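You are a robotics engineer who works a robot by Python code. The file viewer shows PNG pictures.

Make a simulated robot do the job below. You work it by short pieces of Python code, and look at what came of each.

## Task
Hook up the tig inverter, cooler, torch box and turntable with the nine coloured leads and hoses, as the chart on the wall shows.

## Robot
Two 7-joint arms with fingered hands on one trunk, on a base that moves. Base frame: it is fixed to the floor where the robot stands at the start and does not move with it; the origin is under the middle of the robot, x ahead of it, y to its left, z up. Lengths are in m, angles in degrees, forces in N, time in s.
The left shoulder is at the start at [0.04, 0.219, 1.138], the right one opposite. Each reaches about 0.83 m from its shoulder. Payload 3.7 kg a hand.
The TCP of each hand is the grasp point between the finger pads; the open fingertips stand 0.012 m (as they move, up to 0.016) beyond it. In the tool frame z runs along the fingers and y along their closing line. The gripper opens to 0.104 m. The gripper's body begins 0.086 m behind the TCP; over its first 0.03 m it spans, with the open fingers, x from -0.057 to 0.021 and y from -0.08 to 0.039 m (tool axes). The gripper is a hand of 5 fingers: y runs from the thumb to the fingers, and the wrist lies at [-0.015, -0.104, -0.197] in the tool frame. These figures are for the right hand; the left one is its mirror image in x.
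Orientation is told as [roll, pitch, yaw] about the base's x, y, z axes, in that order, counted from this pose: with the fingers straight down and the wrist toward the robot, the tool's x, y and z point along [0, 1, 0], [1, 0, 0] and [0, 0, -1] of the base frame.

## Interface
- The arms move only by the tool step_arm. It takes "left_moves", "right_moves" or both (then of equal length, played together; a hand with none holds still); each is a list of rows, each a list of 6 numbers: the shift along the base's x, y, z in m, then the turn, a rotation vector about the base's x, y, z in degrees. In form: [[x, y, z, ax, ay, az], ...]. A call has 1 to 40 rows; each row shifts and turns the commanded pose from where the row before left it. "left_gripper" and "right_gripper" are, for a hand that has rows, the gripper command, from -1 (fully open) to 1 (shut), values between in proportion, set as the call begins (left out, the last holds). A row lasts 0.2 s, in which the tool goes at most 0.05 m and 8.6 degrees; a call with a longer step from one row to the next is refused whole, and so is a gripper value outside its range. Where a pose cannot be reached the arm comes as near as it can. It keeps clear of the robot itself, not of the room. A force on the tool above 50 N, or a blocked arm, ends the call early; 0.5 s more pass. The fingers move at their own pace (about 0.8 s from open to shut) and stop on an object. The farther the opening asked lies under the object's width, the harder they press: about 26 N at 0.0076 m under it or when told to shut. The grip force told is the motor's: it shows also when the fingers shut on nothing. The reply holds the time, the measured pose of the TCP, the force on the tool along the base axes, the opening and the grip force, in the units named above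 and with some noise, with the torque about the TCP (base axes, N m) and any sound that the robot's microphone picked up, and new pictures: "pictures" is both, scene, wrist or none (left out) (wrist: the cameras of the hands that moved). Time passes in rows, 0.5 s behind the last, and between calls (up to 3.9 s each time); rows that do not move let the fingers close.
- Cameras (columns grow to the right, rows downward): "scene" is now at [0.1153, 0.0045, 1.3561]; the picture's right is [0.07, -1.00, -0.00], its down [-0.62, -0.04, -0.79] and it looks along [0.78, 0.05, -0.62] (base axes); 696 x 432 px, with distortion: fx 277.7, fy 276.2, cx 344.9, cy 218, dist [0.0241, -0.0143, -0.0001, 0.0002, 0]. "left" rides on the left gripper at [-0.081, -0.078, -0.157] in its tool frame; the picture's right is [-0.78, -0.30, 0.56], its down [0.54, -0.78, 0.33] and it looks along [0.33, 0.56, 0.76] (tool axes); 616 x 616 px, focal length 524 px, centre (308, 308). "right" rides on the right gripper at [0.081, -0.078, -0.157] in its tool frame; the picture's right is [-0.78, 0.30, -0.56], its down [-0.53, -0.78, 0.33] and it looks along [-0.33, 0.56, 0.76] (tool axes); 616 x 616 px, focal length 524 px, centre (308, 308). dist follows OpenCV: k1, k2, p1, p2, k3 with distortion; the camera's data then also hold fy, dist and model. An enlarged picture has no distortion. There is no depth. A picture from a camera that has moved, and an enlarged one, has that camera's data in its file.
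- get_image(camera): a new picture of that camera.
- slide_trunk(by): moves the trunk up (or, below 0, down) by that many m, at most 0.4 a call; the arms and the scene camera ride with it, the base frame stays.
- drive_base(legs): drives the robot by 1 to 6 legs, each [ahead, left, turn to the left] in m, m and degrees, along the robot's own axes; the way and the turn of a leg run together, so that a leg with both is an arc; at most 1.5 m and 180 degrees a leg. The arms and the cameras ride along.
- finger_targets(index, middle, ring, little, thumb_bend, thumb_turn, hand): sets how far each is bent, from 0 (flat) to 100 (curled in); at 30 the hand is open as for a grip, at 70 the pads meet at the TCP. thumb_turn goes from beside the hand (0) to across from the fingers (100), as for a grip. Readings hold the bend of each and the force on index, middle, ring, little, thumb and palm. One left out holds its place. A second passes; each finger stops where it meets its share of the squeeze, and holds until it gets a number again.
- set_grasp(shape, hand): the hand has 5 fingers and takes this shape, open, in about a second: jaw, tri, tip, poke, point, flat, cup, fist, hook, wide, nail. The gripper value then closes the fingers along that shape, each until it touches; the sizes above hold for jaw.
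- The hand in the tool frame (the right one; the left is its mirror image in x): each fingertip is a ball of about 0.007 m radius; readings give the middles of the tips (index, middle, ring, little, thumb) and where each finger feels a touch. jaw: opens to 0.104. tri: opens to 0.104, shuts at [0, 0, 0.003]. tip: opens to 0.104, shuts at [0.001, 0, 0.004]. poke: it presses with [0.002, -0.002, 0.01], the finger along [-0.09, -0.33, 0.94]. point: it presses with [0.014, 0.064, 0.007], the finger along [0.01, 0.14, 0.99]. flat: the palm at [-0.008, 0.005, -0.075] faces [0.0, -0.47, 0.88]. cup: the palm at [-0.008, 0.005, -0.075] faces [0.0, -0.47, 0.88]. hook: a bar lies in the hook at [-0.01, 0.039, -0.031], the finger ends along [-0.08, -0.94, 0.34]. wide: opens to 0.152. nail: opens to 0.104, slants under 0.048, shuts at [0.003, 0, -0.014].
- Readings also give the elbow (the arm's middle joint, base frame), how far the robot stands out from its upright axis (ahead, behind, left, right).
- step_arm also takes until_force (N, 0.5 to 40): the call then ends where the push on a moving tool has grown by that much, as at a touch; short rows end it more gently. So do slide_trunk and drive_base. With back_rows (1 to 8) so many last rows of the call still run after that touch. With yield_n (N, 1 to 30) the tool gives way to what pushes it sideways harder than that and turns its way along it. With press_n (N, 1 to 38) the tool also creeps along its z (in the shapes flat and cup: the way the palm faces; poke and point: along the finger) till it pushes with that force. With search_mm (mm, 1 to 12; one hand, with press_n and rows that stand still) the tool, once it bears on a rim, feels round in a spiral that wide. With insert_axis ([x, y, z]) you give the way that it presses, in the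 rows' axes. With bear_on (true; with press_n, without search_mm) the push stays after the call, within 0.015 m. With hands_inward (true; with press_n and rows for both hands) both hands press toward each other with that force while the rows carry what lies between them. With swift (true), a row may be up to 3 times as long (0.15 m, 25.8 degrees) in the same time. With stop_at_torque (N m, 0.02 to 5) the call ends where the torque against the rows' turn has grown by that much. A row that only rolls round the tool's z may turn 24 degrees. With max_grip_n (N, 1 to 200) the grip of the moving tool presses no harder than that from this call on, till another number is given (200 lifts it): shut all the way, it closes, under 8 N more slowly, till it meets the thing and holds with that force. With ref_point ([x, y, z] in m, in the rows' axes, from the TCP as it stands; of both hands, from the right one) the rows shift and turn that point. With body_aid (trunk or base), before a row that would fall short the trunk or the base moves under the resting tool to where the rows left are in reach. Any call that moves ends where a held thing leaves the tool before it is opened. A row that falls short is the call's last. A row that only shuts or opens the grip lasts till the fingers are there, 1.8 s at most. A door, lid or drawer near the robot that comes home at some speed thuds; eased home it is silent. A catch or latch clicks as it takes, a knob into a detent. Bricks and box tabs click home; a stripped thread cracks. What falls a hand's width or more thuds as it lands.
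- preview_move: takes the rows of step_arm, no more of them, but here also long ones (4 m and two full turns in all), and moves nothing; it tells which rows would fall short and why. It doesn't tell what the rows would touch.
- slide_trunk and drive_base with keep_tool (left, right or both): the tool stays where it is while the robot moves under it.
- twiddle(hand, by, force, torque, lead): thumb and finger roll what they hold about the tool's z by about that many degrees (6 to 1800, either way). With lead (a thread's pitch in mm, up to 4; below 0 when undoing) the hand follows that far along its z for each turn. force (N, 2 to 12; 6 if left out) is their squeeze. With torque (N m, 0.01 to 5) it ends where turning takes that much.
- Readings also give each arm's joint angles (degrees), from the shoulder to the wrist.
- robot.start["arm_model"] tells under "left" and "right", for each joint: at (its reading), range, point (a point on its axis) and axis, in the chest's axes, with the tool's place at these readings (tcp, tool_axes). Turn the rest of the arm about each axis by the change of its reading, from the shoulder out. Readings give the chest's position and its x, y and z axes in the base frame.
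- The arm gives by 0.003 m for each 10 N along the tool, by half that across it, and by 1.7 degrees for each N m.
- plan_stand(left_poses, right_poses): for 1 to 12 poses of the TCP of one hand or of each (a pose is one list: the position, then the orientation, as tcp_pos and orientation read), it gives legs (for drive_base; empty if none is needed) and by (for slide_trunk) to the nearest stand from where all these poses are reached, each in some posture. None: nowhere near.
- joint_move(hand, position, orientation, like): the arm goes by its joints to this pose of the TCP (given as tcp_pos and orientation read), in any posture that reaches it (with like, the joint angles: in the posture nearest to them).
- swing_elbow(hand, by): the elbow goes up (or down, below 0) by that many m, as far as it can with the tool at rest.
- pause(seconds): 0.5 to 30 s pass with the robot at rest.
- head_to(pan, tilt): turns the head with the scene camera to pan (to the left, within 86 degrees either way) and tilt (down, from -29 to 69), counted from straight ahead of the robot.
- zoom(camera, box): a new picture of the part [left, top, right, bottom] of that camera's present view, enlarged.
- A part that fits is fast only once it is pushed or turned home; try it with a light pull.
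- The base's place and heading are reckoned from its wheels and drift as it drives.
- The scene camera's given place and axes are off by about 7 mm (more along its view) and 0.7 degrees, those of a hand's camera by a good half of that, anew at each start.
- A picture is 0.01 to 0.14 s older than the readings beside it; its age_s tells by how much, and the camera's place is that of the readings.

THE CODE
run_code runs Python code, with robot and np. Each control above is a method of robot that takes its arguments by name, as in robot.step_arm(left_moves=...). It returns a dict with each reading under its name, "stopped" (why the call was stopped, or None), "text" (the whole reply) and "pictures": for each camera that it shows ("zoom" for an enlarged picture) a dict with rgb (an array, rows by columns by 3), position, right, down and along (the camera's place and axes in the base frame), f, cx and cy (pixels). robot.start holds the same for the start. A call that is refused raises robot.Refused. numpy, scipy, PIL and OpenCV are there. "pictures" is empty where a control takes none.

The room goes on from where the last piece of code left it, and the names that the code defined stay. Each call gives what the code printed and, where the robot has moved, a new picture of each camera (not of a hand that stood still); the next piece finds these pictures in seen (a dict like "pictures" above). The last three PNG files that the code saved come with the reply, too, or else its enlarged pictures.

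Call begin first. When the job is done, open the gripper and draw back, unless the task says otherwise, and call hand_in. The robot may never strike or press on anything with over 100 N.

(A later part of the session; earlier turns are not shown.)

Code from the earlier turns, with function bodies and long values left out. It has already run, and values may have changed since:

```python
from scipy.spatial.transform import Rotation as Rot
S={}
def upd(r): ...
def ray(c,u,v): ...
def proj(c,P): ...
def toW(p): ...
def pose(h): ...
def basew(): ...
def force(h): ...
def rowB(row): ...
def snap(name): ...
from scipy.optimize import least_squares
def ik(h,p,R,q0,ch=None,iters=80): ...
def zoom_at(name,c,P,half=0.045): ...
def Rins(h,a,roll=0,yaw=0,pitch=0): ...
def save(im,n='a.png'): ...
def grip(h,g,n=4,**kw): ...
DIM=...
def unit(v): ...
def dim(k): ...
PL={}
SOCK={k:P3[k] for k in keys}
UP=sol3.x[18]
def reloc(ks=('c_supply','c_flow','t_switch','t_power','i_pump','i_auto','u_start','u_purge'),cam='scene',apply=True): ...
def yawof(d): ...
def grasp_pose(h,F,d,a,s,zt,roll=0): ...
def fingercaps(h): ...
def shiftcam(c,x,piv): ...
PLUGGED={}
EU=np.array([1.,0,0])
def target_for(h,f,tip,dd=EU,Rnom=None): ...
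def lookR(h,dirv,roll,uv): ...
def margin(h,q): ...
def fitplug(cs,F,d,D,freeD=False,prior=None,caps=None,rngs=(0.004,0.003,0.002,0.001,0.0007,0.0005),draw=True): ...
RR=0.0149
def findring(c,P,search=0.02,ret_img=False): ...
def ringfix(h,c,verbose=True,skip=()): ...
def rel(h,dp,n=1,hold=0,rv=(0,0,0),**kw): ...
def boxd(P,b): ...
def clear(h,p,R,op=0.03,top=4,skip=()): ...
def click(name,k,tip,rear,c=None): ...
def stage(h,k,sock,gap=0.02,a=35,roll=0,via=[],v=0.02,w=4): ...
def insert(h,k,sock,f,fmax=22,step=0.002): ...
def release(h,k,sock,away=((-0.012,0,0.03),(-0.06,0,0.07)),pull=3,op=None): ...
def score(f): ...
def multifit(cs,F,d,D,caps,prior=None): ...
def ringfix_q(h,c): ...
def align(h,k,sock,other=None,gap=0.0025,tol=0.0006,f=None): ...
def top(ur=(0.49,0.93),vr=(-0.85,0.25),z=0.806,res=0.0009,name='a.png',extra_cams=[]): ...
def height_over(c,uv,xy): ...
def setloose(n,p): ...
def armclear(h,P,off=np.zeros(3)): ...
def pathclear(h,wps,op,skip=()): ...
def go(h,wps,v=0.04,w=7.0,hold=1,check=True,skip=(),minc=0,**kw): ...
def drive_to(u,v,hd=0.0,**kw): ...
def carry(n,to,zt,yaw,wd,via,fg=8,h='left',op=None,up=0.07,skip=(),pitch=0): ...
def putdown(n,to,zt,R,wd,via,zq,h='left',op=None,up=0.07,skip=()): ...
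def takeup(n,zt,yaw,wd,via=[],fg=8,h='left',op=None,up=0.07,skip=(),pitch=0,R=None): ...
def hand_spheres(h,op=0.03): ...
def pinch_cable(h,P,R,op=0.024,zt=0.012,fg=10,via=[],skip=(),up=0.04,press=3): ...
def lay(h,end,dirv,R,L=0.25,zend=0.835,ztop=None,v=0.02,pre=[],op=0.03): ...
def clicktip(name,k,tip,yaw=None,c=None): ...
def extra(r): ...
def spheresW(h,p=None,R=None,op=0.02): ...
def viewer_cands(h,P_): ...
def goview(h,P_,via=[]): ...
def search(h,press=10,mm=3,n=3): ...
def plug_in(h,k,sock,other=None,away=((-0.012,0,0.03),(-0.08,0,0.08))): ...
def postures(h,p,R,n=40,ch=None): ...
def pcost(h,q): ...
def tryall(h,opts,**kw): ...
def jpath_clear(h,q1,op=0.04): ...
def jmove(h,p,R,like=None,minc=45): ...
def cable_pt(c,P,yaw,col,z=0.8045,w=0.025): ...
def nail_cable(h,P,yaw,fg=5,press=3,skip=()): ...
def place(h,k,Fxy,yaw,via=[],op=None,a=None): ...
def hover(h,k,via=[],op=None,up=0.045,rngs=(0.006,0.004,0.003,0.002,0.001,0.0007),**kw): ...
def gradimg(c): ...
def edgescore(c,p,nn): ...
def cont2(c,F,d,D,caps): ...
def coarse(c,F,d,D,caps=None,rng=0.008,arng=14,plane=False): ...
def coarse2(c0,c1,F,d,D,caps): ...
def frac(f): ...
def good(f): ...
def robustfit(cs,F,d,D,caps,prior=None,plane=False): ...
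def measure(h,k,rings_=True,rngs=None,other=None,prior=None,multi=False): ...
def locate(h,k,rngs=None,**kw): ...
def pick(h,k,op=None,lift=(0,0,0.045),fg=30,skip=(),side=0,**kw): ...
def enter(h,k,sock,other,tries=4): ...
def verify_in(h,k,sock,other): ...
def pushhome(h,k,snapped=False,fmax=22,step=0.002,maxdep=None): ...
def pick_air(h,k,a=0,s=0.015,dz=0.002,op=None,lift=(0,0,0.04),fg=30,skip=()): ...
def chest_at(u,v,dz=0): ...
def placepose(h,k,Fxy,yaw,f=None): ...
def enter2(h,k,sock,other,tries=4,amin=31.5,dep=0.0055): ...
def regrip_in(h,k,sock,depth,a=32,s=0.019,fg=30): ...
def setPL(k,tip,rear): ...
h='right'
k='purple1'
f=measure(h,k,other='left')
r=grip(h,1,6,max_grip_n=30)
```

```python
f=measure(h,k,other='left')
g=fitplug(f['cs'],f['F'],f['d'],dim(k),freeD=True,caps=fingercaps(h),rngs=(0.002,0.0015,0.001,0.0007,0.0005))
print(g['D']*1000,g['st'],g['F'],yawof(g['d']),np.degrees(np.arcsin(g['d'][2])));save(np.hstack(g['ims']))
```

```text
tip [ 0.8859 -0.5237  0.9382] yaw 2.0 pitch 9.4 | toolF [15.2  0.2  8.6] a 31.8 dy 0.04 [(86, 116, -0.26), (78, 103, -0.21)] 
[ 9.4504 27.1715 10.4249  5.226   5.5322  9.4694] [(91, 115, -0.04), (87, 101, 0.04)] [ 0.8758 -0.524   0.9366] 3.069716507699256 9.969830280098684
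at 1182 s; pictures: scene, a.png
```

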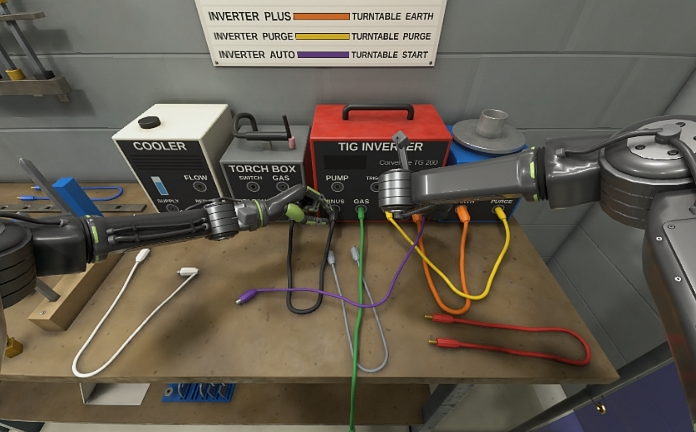

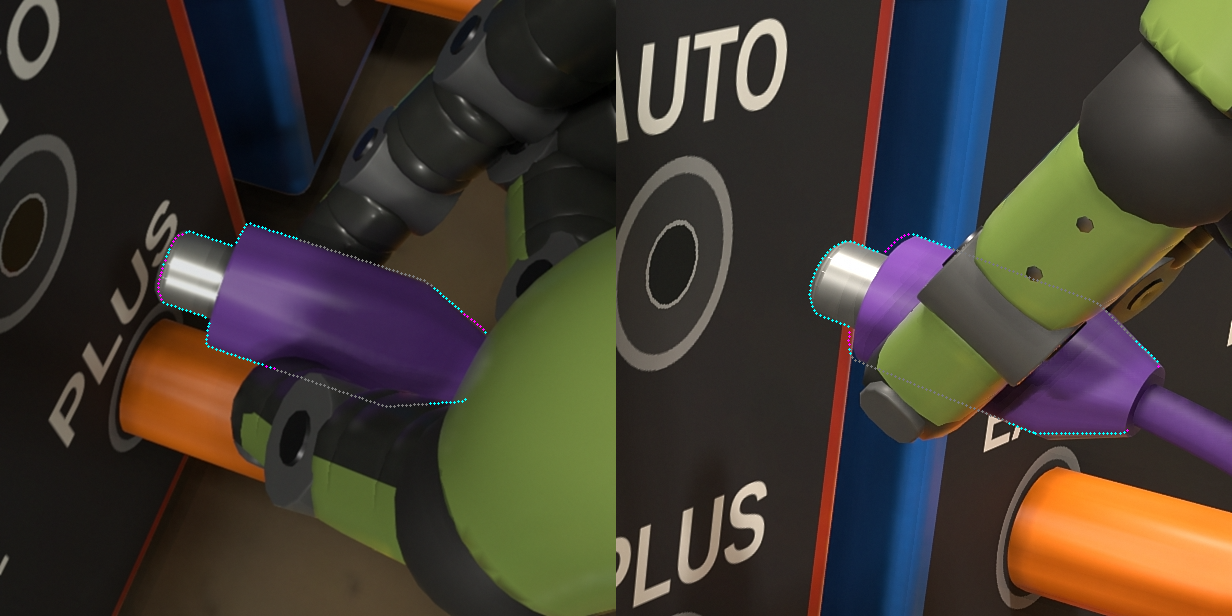

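```python
DIM['sig']=np.array([0.0095,0.027,0.0105,0.0052,0.0055,0.010])
_rf0=robustfit
def robustfit(cs,F,d,D,caps,prior=None,plane=False):
    f=_rf0(cs,F,d,D,caps,prior,plane)
    if len(cs)==2 and frac(f)<0.85:
        n=unit(np.cross(f['F']-cs[0]['position'],f['F']-cs[1]['position']));f0=f
        for t in(-0.001,-0.0005,0.0005,0.001):
            c0=dict(cs[0]);c0['position']=cs[0]['position']+n*t/2;c1=dict(cs[1]);c1['position']=cs[1]['position']-n*t/2
            g=fitplug([c0,c1],f0['F'],f0['d'],D,caps=caps,rngs=(0.001,0.0007,0.0005),prior=prior)
            if frac(g)>frac(f)+0.01:f=g
    return f
p=SOCK['i_auto']-0.017*EU
print(clear(h,p,Rins(h,30),0.019))
f=enter2(h,k,'i_auto','left',amin=31,dep=0.005)
if f is not None:
    ok,f=verify_in(h,k,'i_auto','left');print(ok,S[h+'_finger forces']);save(np.hstack(f['ims']))
```

```text
[(8, 'idx', 'inv'), (8, 'thumb', 'inv'), (15, 'idx1', 'inv'), (20, 'th2', 'inv')]
  tip [ 0.8854 -0.5236  0.9382] yaw 2.9 pitch 9.9 | toolF [15.7  0.3  8.9] a 31.3 dy 0.02 [(104, 116, -0.05), (99, 102, -0.06)] 
keep pitch 0
  no rings right
  tip [ 0.9038 -0.5194  0.9376] yaw 0.4 pitch 2.2 | toolF [16.   0.3  7.4] a 29.2 dy 0.02 [(104, 105, -0.07), (73, 81, -0.03)] 
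err mm [-7.   3.1  2.2]
  no rings right
  tip [ 0.9064 -0.5228  0.9358] yaw -2.0 pitch 2.1 | toolF [15.4 -0.5  7. ] a 29.4 dy 0.06 [(98, 102, -0.1), (65, 76, -0.04)] 
err mm [-4.5 -0.4  0.4]
  no rings right
  tip [ 0.9082 -0.5226  0.9355] yaw -1.7 pitch 2.1 | toolF [14.2  0.3  5.9] a 29.4 dy 0.05 [(84, 98, -0.08), (69, 76, -0.02)] 
err mm [-2.6 -0.1  0.1]
entered -2.1 [-2.8 -0.2  0.2] True
  no rings right
  tip [ 0.9073 -0.52    0.9376] yaw -0.1 pitch 3.5 | toolF [16.5 -2.4  6. ] a 28.0 dy 0.03 [(105, 106, -0.16), (55, 83, -0.02)] BAD
err mm [-3.5  2.5  2.2]
bad fit
at 1190 s; pictures: scene, right, a.png
```

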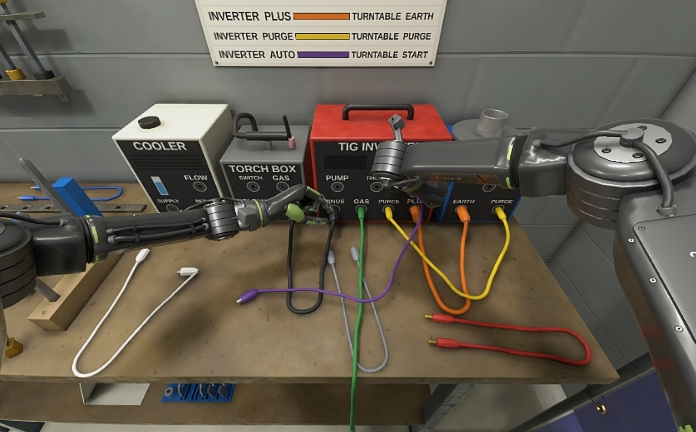

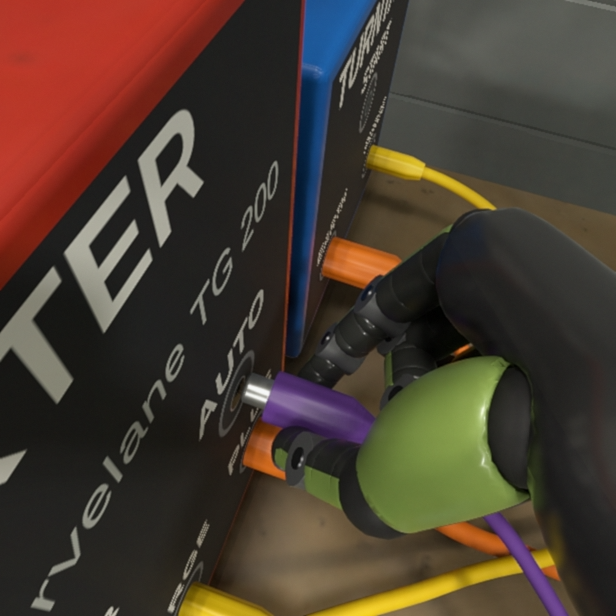

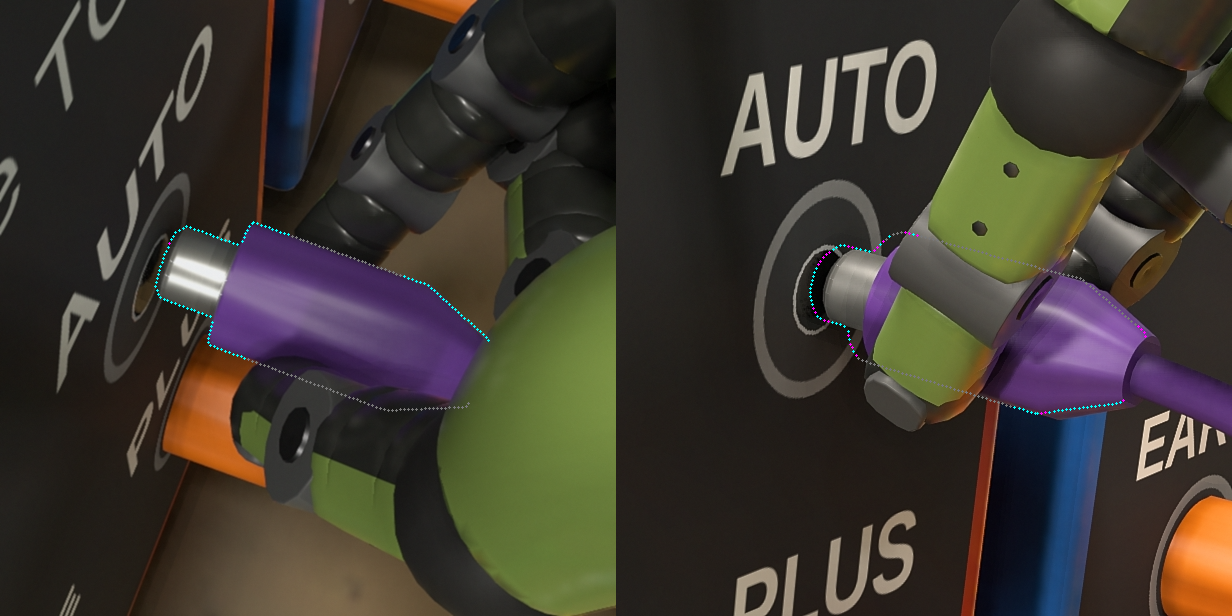

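```python
rel(h,[-0.010,0,0],3,2)
```

```text
at 1191 s; pictures: scene, right
```

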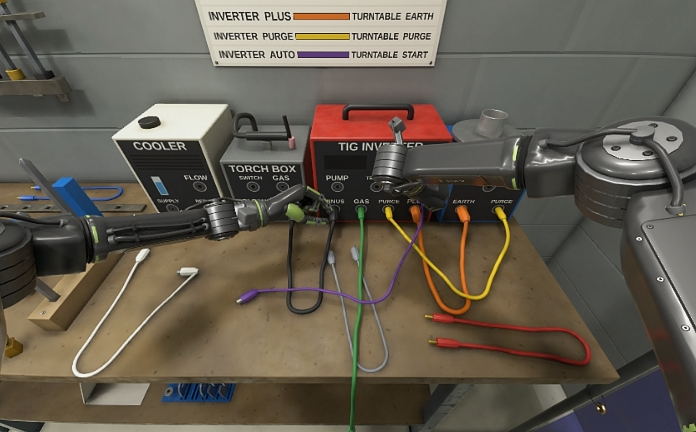

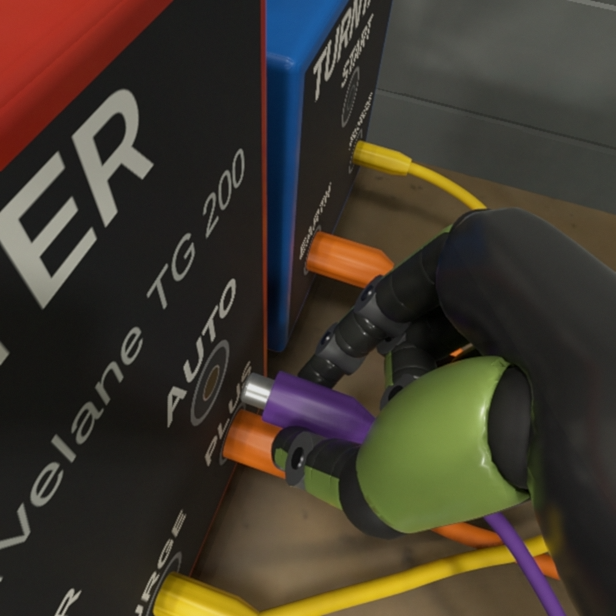

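```python
RF={}
def ringfix_q(h,c):
    o=[];p,R=pose(h)
    for kk in SOCK:
        if kk in PLUGGED or (SOCK[kk]-c['position'])@c['along']<0.05:continue
        uv=proj(c,SOCK[kk])
        if not((uv>15).all() and (uv<601).all()):continue
        dist=np.linalg.norm(SOCK[kk]-c['position']);graz=(UP-c['position'][0])/dist
        if dist>0.6 or graz<0.12:continue
        f=findring(c,SOCK[kk],0.006)
        if f['score']>0.55 and f['nin']>48 and f['rms']<0.00025 and abs(f['rad']-RR)<0.0005:o.append((kk,f['uv'],np.linalg.norm(SOCK[kk]-p)))
    piv=c['position'];old=RF.get(h)
    near=old is not None and np.linalg.norm(old[1]-p)<0.04 and np.degrees(Rot.from_matrix(old[2]@R.T).magnitude())<5 and old[3]==tuple(np.round(basew(),3))
    x0=old[0] if near else np.zeros(6)
    if not o:
        if not near:print('  no rings',h)
        return x0,piv
    def g(x):
        c2=shiftcam(c,x,piv);e=[]
        for kk,uv,_ in o:
            oo,d=ray(c2,*uv);e.append(np.cross(SOCK[kk]-oo,d)/0.0001)
        return np.r_[np.concatenate(e),(x-x0)[:3]/0.001,(x-x0)[3:]/0.002]
    s=least_squares(g,x0,x_scale=0.001,loss='soft_l1',f_scale=2)
    RF[h]=(s.x,p,R,tuple(np.round(basew(),3)),[a for a,_,b in o]);return s.x,piv
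def enter3(h,k,sock,other,tries=4,amin=31.5,dep=0.0055):
    f=measure(h,k,other=other)
    if not good(f): save(np.hstack(f['ims']));print('bad fit');return None
    pit=max(0,amin-f['a']);dd=np.array([np.cos(np.radians(pit)),0,np.sin(np.radians(pit))]);print('keep pitch',round(pit,1))
    p,R=target_for(h,f,SOCK[sock]-0.015*EU,dd=dd);go(h,[(p,R)],v=0.006,w=1.5,hold=2,check=False)
    for t in range(tries):
        f=measure(h,k,other=other);e=f['tip']-SOCK[sock];print('far err mm',(e*1000).round(1),RF.get(h,[0]*5)[4],RF.get(other,[0]*5)[4])
        if not good(f): save(np.hstack(f['ims']));print('bad fit');return None
        rel(h,[-0.005-e[0],-e[1],-e[2]],3,2)
        for i in range(3):
            f=measure(h,k,other=other);e=f['tip']-SOCK[sock];print('err mm',(e*1000).round(1))
            if not good(f): save(np.hstack(f['ims']));print('bad fit');return None
            if np.hypot(e[1],e[2])<0.0007 and e[0]>-0.0045:break
            if i<2:rel(h,[np.clip(-0.003-e[0],-0.003,0.003),-e[1],-e[2]],1,2)
        save(np.hstack(f['ims']));p0=pose(h)[0]
        c_=[0,-e[1],-e[2]] if np.hypot(e[1],e[2])>0.0005 else [0,0,0]
        L=(dep-e[0])/6
        rows=[rowB(np.r_[c_,0,0,0])]+[rowB([L,0,L*dd[2]*0.5,0,0,0])]*6+[[0]*6]*2
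        r=upd(robot.step_arm(**{h+'_moves':rows},until_force=4));dp=(pose(h)[0]-p0)[0]+e[0];print('entered %.1f'%(dp*1000),force(h).round(1),bool(r['stopped']))
        if dp>0.002 and force(h)[0]>-5.5:return f
        rel(h,[-0.013-min(dp,0)*0,0,0],3,2)
    return None
f=enter3(h,k,'i_auto','left',amin=29,dep=0.005)
if f is not None:
    ok,f=verify_in(h,k,'i_auto','left');print(ok,S[h+'_finger forces']);save(np.hstack(f['ims']))
```

```text
no rings right
  tip [ 0.8957 -0.5209  0.9365] yaw 0.3 pitch 4.1 | toolF [15.1 -0.9  5.5] a 27.4 dy 0.02 [(94, 103, -0.13), (74, 88, -0.14)] 
keep pitch 1.6
  no rings right
  tip [ 0.8966 -0.5235  0.9357] yaw -0.6 pitch 1.4 | toolF [15.4 -0.6  6.1] a 27.6 dy 0.03 [(104, 106, -0.04), (72, 77, -0.47)] 
far err mm [-14.3  -1.    0.3] 0 ['i_trigger', 'i_auto']
  no rings right
  tip [ 0.9057 -0.5228  0.936 ] yaw -1.7 pitch 2.9 | toolF [16.   1.2  7.2] a 26.1 dy 0.05 [(95, 101, -0.01), (68, 75, -0.02)] 
err mm [-5.1 -0.4  0.6]
  no rings right
  tip [ 0.908  -0.523   0.9361] yaw -3.7 pitch 3.2 | toolF [16.2  0.1  6.3] a 25.7 dy 0.08 [(99, 105, -0.04), (59, 69, -0.0)] 
err mm [-2.8 -0.5  0.6]
  no rings right
  tip [ 0.9075 -0.5226  0.9346] yaw -2.9 pitch 3.7 | toolF [17.3  2.6  7. ] a 25.2 dy 0.06 [(95, 108, -0.04), (62, 71, -0.06)] 
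err mm [-3.3 -0.2 -0.8]
entered 3.9 [-1.3  0.5  0.5] True
  no rings right
  tip [ 0.911  -0.5185  0.9362] yaw 0.8 pitch 6.4 | toolF [14.2 -1.5  4.7] a 22.6 dy 0.00 [(90, 97, -0.05), (55, 77, -0.26)] BAD
in-hole check mm [0.1 4.  0.8]
False [12.7, 0.0, 0.0, 0.0, 13.4, 0.0]
at 1199 s; pictures: scene, right, b.png, a.png
```

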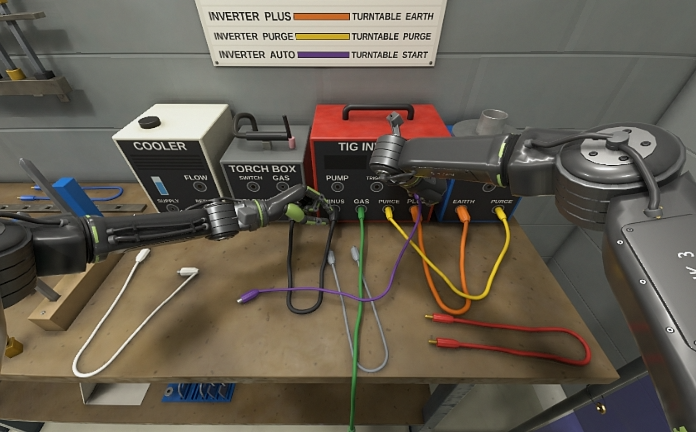

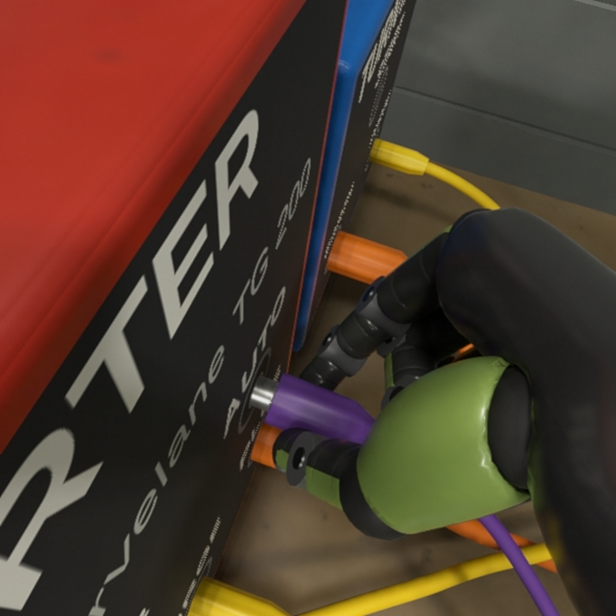

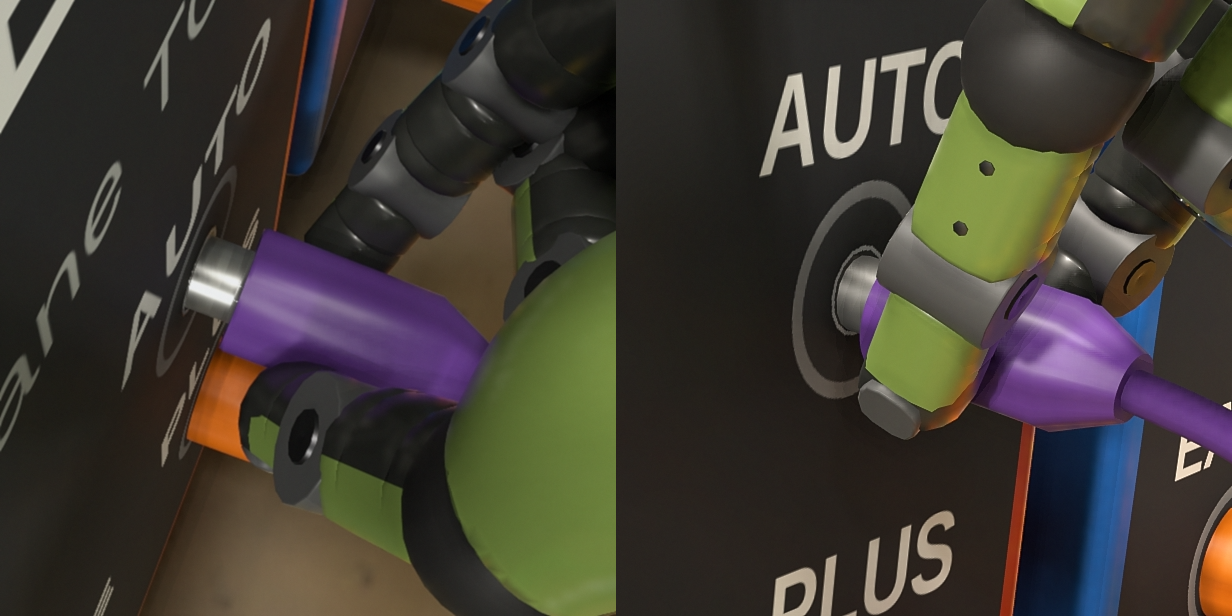

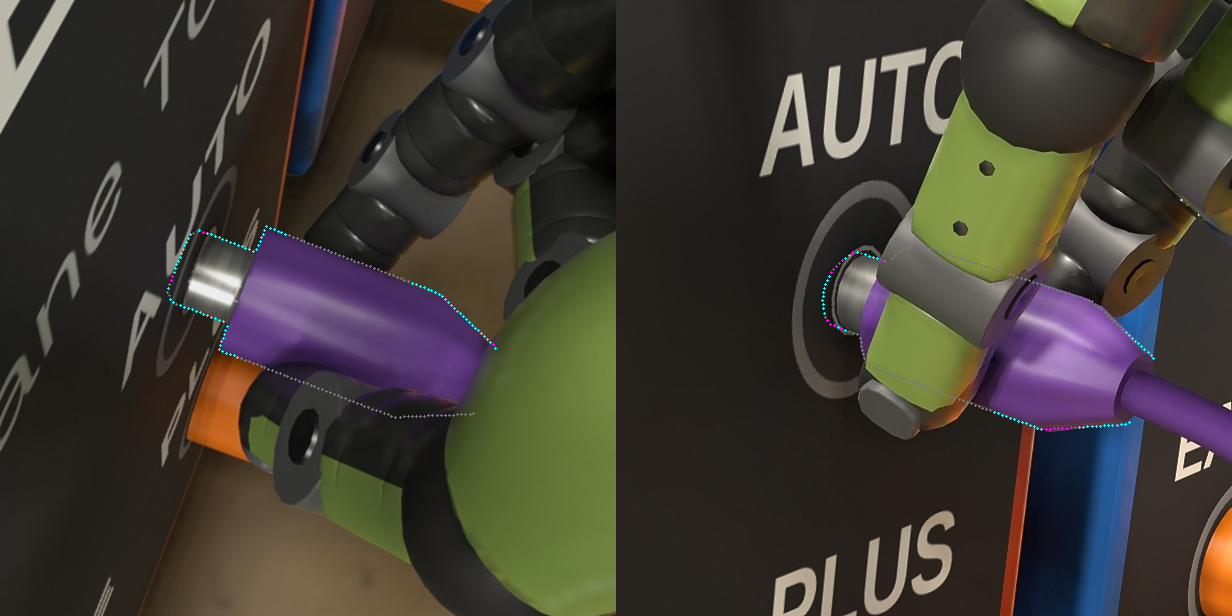

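```python
def look2(h,other,P,half=0.035,name='a.png'):
    ims=[zoom_at(n,snap(n),P,half)['rgb'] for n in(h,other)];save(np.hstack(ims),name)
p0=pose(h)[0]
for i in range(4):
    r=rel(h,[0.001,0,0.0007],1,2);print(((pose(h)[0]-p0)*1000).round(1),force(h).round(1),S[h+'_finger forces'],S[h+'_opening'],extra(r))
    if force(h)[0]<-9:break
look2(h,'left',SOCK['i_auto']-0.015*EU)
```

```text
[0.3 0.  0.9] [-4.3  1.3 -1.3] [23.6, 0.0, 0.0, 0.1, 24.8, 0.1] 0.0123 []
[0.7 0.2 1.3] [-6.   0.8 -2.5] [24.4, 0.1, 0.0, 0.0, 25.6, 0.0] 0.0119 []
[0.8 0.3 1.4] [-6.8  0.  -1.7] [24.7, 0.0, 0.1, 0.0, 25.5, 0.0] 0.012 []
[2.1 0.6 0.3] [-6.9  0.7 -1.7] [24.0, 0.0, 0.0, 0.1, 25.2, 0.0] 0.0119 []
at 1203 s; pictures: scene, a.png
```

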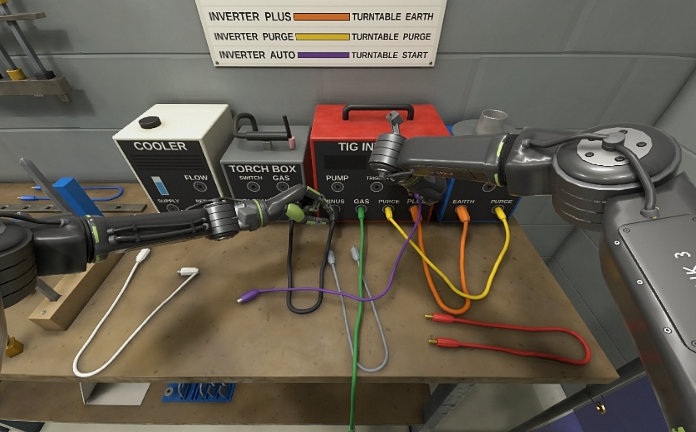

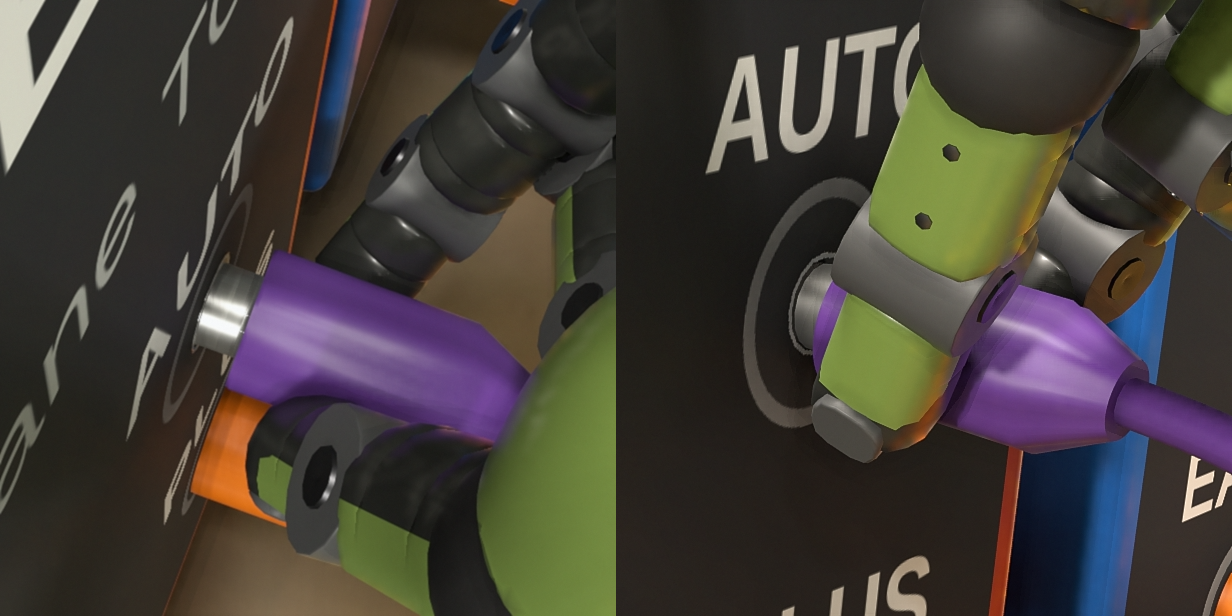

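```python
r=rel(h,[0.0003,0,0.0015],1,2);print(force(h).round(1))
sn=pushhome(h,k,maxdep=0.010)
look2(h,'left',SOCK['i_auto']-0.015*EU)
```

```text
[-6.8 -0.1 -1.9]
0.8:-10,1,-3 4.6:-9,2,-2 4.8:-9,1,-3['heard: snap'] 5.2:-13,0,-2 6.9:-17,1,-1
snapped True 0.0119 [23.6, 0.0, 0.0, 0.0, 25.3, 0.0]
at 1207 s; pictures: scene, right, a.png
```

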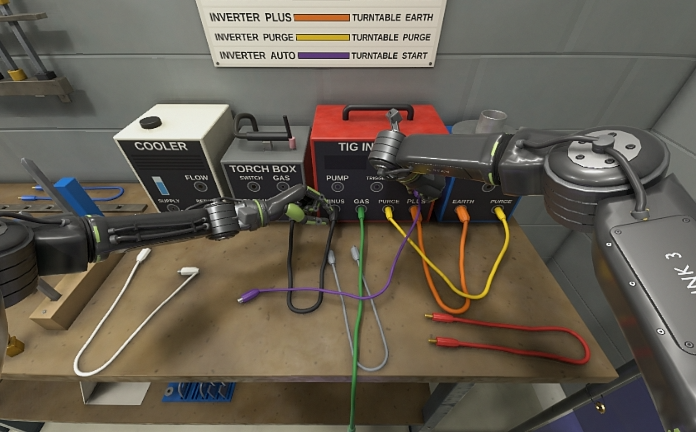

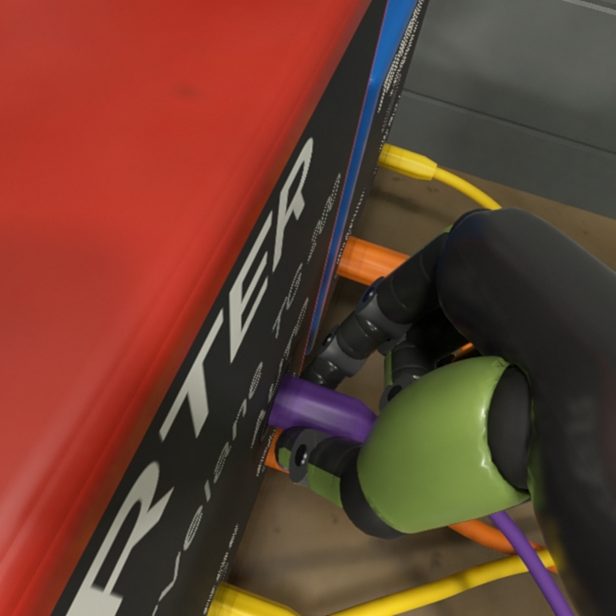

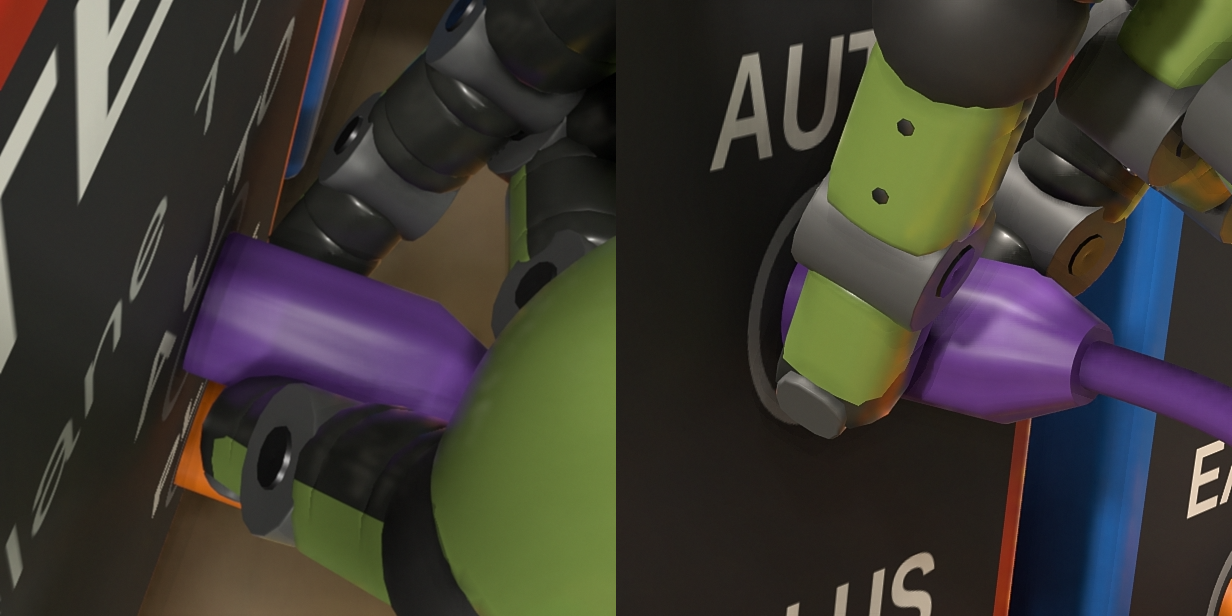

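```python
release(h,k,'i_auto')
go('right',[(np.array([0.72,-0.56,1.05]),Rins('right',25,0,20))])
p,R=pose('left');go('left',[(p+[-0.06,0.02,0.08],R),(np.array([0.70,-0.02,1.06]),Rins('left',15,0,-55))])
reloc(['c_supply','c_return','t_switch','t_gas','i_pump','i_trigger','t_cold','t_warm'])
top()
```

```text
pull -1.3:-6.9 -2.6:-5.0 -3.0:-1.5 -2.0:1.3 -2.4:1.6 -4.2:5.6
released [-0.1 -0.2  0.3] []
reloc 8 shift mm [ 0.9 -2.8] deg 0.04 res mm [0.08 0.03 0.08 0.08 0.06 0.04 0.01 0.02] base [ 0.224 -0.344 -0.254]
at 1225 s; pictures: scene, right, left, a.png
```

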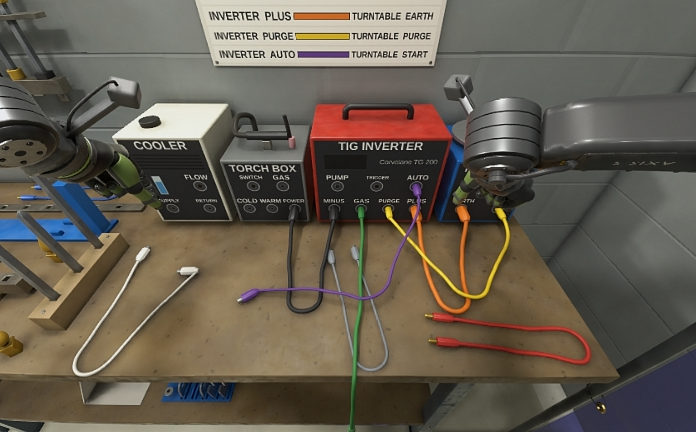

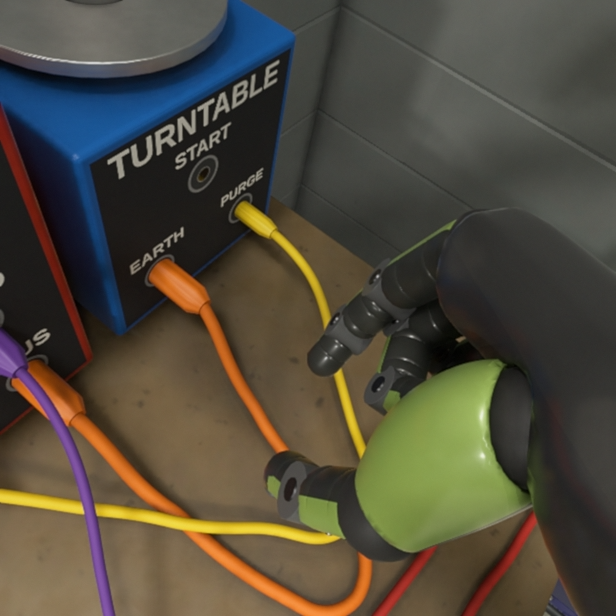

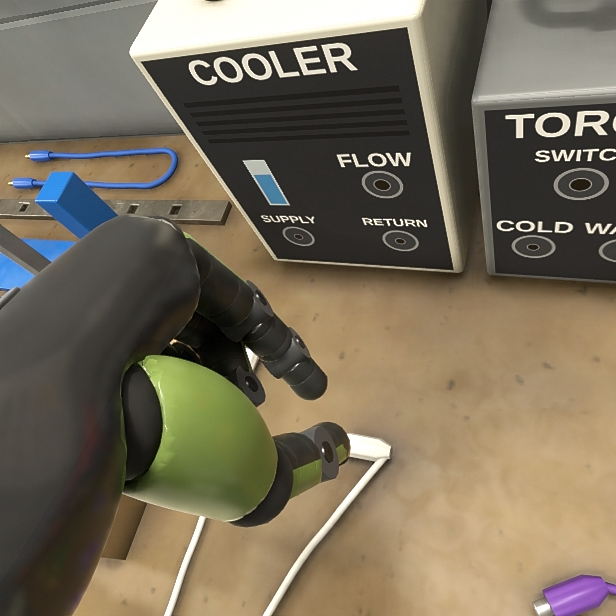

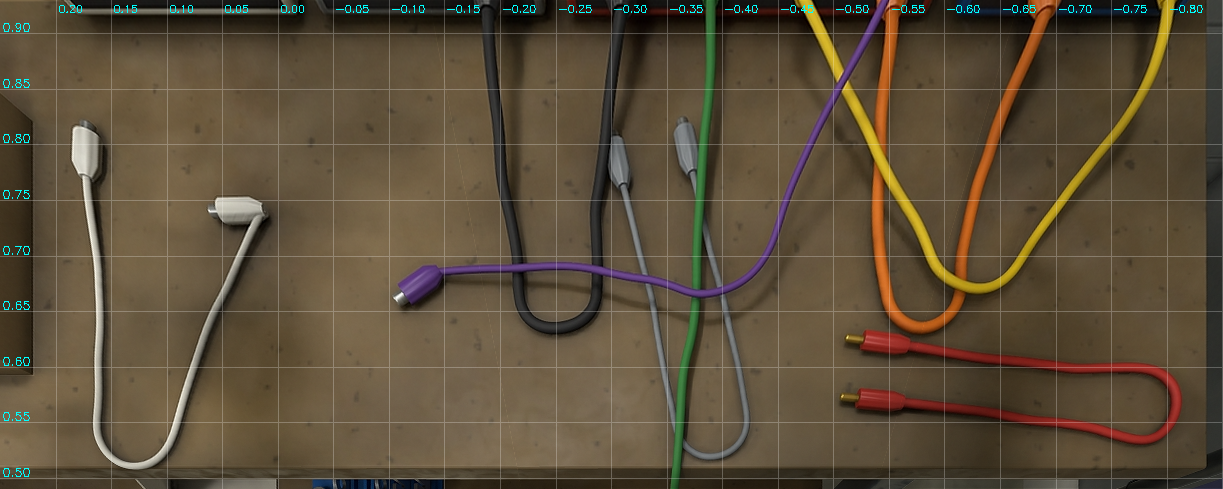

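```python
k='purple2';h='right'
setPL(k,(0.660,-0.107),(0.686,-0.146));F,d=PL[k]
for b in[(0.224,-0.344),(0.2,-0.25),(0.2,-0.15)]:
    for a_ in(32,38):
        p,R=grasp_pose(h,F,d,a=a_,s=0.018,zt=0.0125);q,e=ik(h,p,R,S[h+'_joint angles'],chest_at(*b));print(b,a_,q.round(0),round(e,3),round(margin(h,q)),clear(h,p,R,0.03,3))
```

```text
purple2 [ 0.6655 -0.1153  0.8097] 123.7
(0.224, -0.344) 32 [  96.  -10. -134.   75. -131.    4.  -68.] 0.0 13 [(2, 'idx', 'table'), (2, 'thumb', 'table'), (16, 'idx1', 'table')]
(0.224, -0.344) 38 [  92.   -6. -132.   73. -140.   -0.  -60.] 0.0 15 [(2, 'idx', 'table'), (2, 'thumb', 'table'), (10, 'little', 'table')]
(0.2, -0.25) 32 [  98.    4. -136.   83. -136.   -1.  -71.] 0.0 11 [(2, 'idx', 'table'), (2, 'thumb', 'table'), (16, 'idx1', 'table')]
(0.2, -0.25) 38 [  94.    7. -134.   80. -142.   -6.  -66.] 0.0 13 [(2, 'idx', 'table'), (2, 'thumb', 'table'), (10, 'little', 'table')]
(0.2, -0.15) 32 [ 100.   19. -139.   91. -139.   -6.  -77.] 0.0 8 [(2, 'idx', 'table'), (2, 'thumb', 'table'), (16, 'idx1', 'table')]
(0.2, -0.15) 38 [  97.   20. -139.   88. -142.  -12.  -73.] 0.0 8 [(2, 'idx', 'table'), (2, 'thumb', 'table'), (10, 'little', 'table')]
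at 1225 s; pictures: none, as the robot has not moved
```

```python
go('left',[(np.array([0.68,0.03,1.12]),None)])
f=hover(h,k,via=[(np.array([0.68,-0.40,1.0]),Rins('right',30,0,60)),(np.array([0.68,-0.25,0.95]),Rins('right',32,0,105))],a=35);save(np.hstack(f['ims']))
assert good(f)
f=pick(h,k,a=35,s=0.018)
save(np.hstack(f['ims']),'b.png')
```

```text
clear []
locate purple2 [ 0.6636 -0.117   0.8104] yaw 124.6 pitch -2.0 moved [-1.9 -1.6  0.7] [(176, 186, -0.16)] 
at [-2.  -0.4  1.2] [-0.1  0.3  3.4] [1.5, 0.1, 0.0, 0.0, 1.3, 0.0]
shut 0.0144 [10.9, 0.0, 0.0, 0.0, 11.7, 0.0] [ 0.3  0.3 -0.7] []
lifted 0.0141 [10.1, 0.0, 0.0, 0.0, 10.2, 0.0]
  tip [ 0.6547 -0.108   0.8536] yaw 124.6 pitch 0.2 | toolF [14.1 -0.3 13.8] a 34.6 dy 0.00 [(91, 99, -0.11)]
at 1242 s; pictures: scene, right, left, a.png, b.png
```

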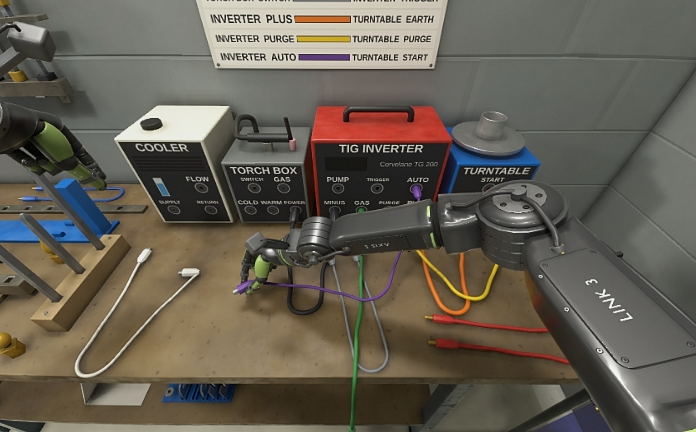

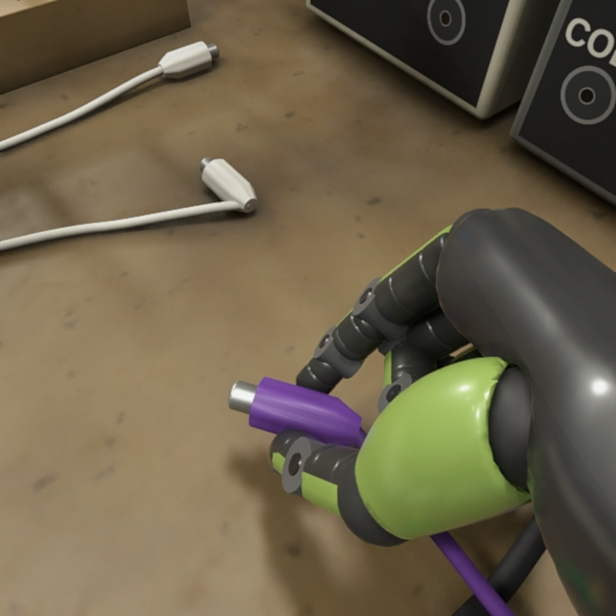

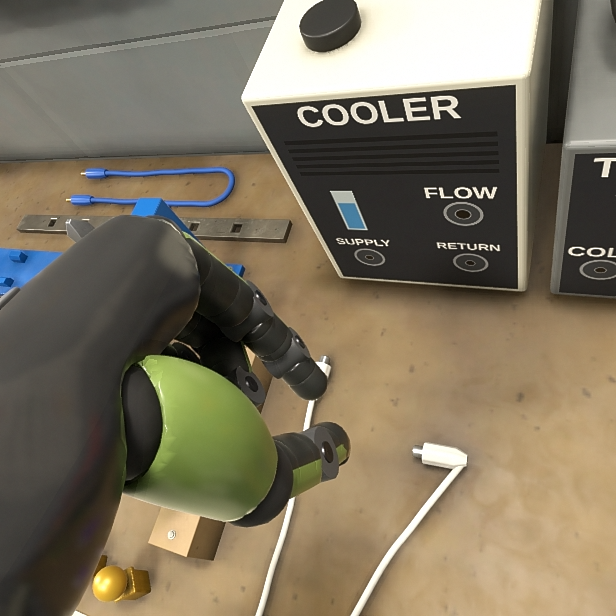

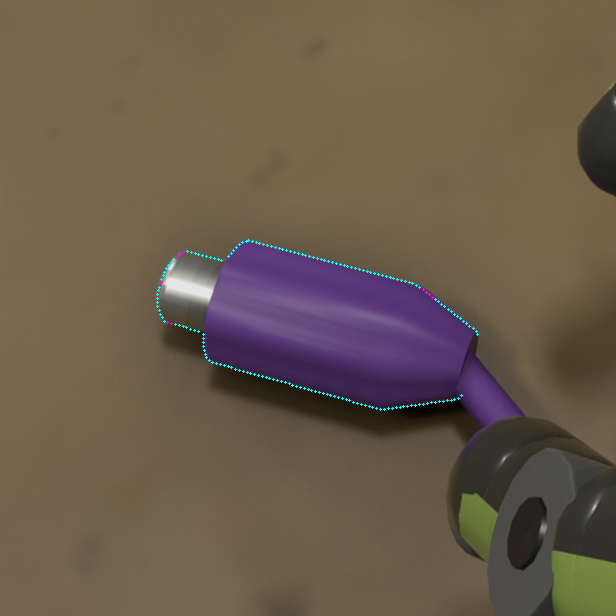

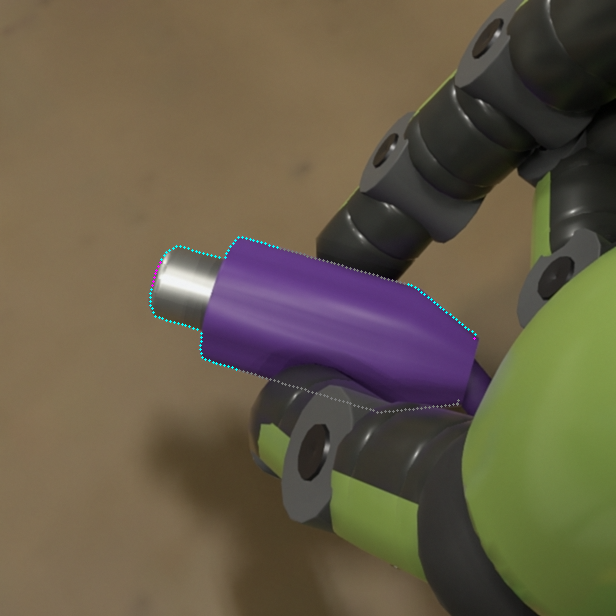

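```python
tryall(h,[[(np.array([0.63,-0.22,0.97]),Rins(h,35,0,110)),(np.array([0.58,-0.42,1.05]),Rins(h,35,0,75)),(np.array([0.62,-0.62,1.05]),Rins(h,35,0,40)),(np.array([0.74,-0.72,1.0]),Rins(h,35,0,10))],
 [(np.array([0.65,-0.22,0.97]),Rins(h,35,0,100)),(np.array([0.63,-0.42,1.05]),Rins(h,35,0,55)),(np.array([0.67,-0.62,1.05]),Rins(h,35,0,20)),(np.array([0.76,-0.72,1.0]),Rins(h,35,0,5))]],v=0.02,w=4)
f=measure(h,k,rings_=False);print(toW(S['right_elbow']),S[h+'_joint angles'],S[h+'_finger forces'])
top()
```

```text
tip [ 0.7898 -0.7135  0.9984] yaw 3.9 pitch 1.0 | toolF [17.2 -2.4 11.8] a 33.9 dy 0.02 [(105, 105, -0.18)] 
[ 0.4209 -0.8418  1.1676] [98.2, 62.8, -99.0, 113.8, -136.0, 94.2, -33.2] [10.2, 0.1, 0.1, 0.1, 10.4, 0.0]
at 1251 s; pictures: scene, right, a.png
```

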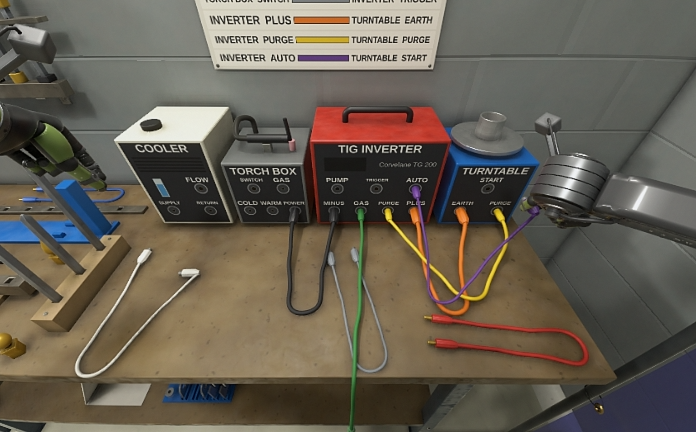

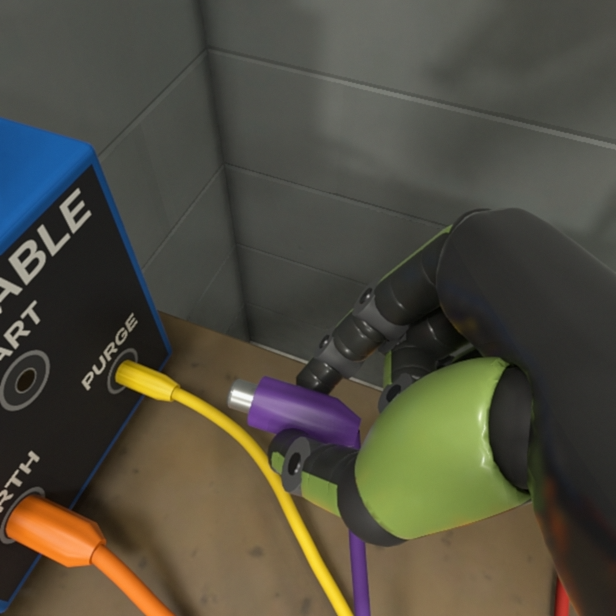

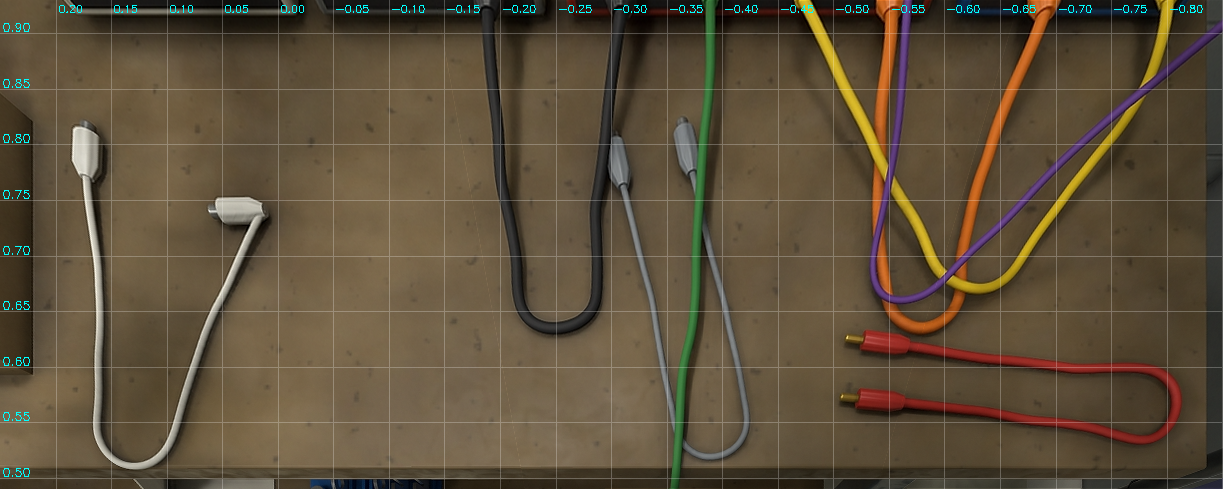

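```python
stage(h,k,'u_start',gap=0.025,a=34)
ok=goview('left',SOCK['u_start']-0.03*EU,via=[(np.array([0.66,-0.20,1.06]),Rins('left',20,0,-60))])
f=measure(h,k,other='left' if ok else None);save(np.hstack(f['ims']));print(S[h+'_finger forces'],RF.get(h,[0]*5)[4],RF.get('left',[0]*5)[4])
```

```text
clear at seat [(8, 'idx', 'turn'), (9, 'thumb', 'turn'), (16, 'idx1', 'turn'), (23, 'th2', 'turn')]
[] [91.4, 45.8, -101.9, 86.4, -137.1, 84.3, -31.9] 0.0149
viewer [ 0.7897 -0.4681  0.8988] [-34. -23. -38.] [89.7, 13.7, -118.6, 71.2, 33.1, 11.3, 95.6]
  tip [ 0.8891 -0.7112  0.9347] yaw 0.1 pitch 0.0 | toolF [16.1 -2.6 14.5] a 34.2 dy 0.02 [(94, 106, -0.11), (84, 93, -0.34)] 
[9.7, 0.0, 0.1, 0.1, 9.8, 0.0] ['u_start'] ['u_start']
at 1259 s; pictures: scene, right, left, a.png
```

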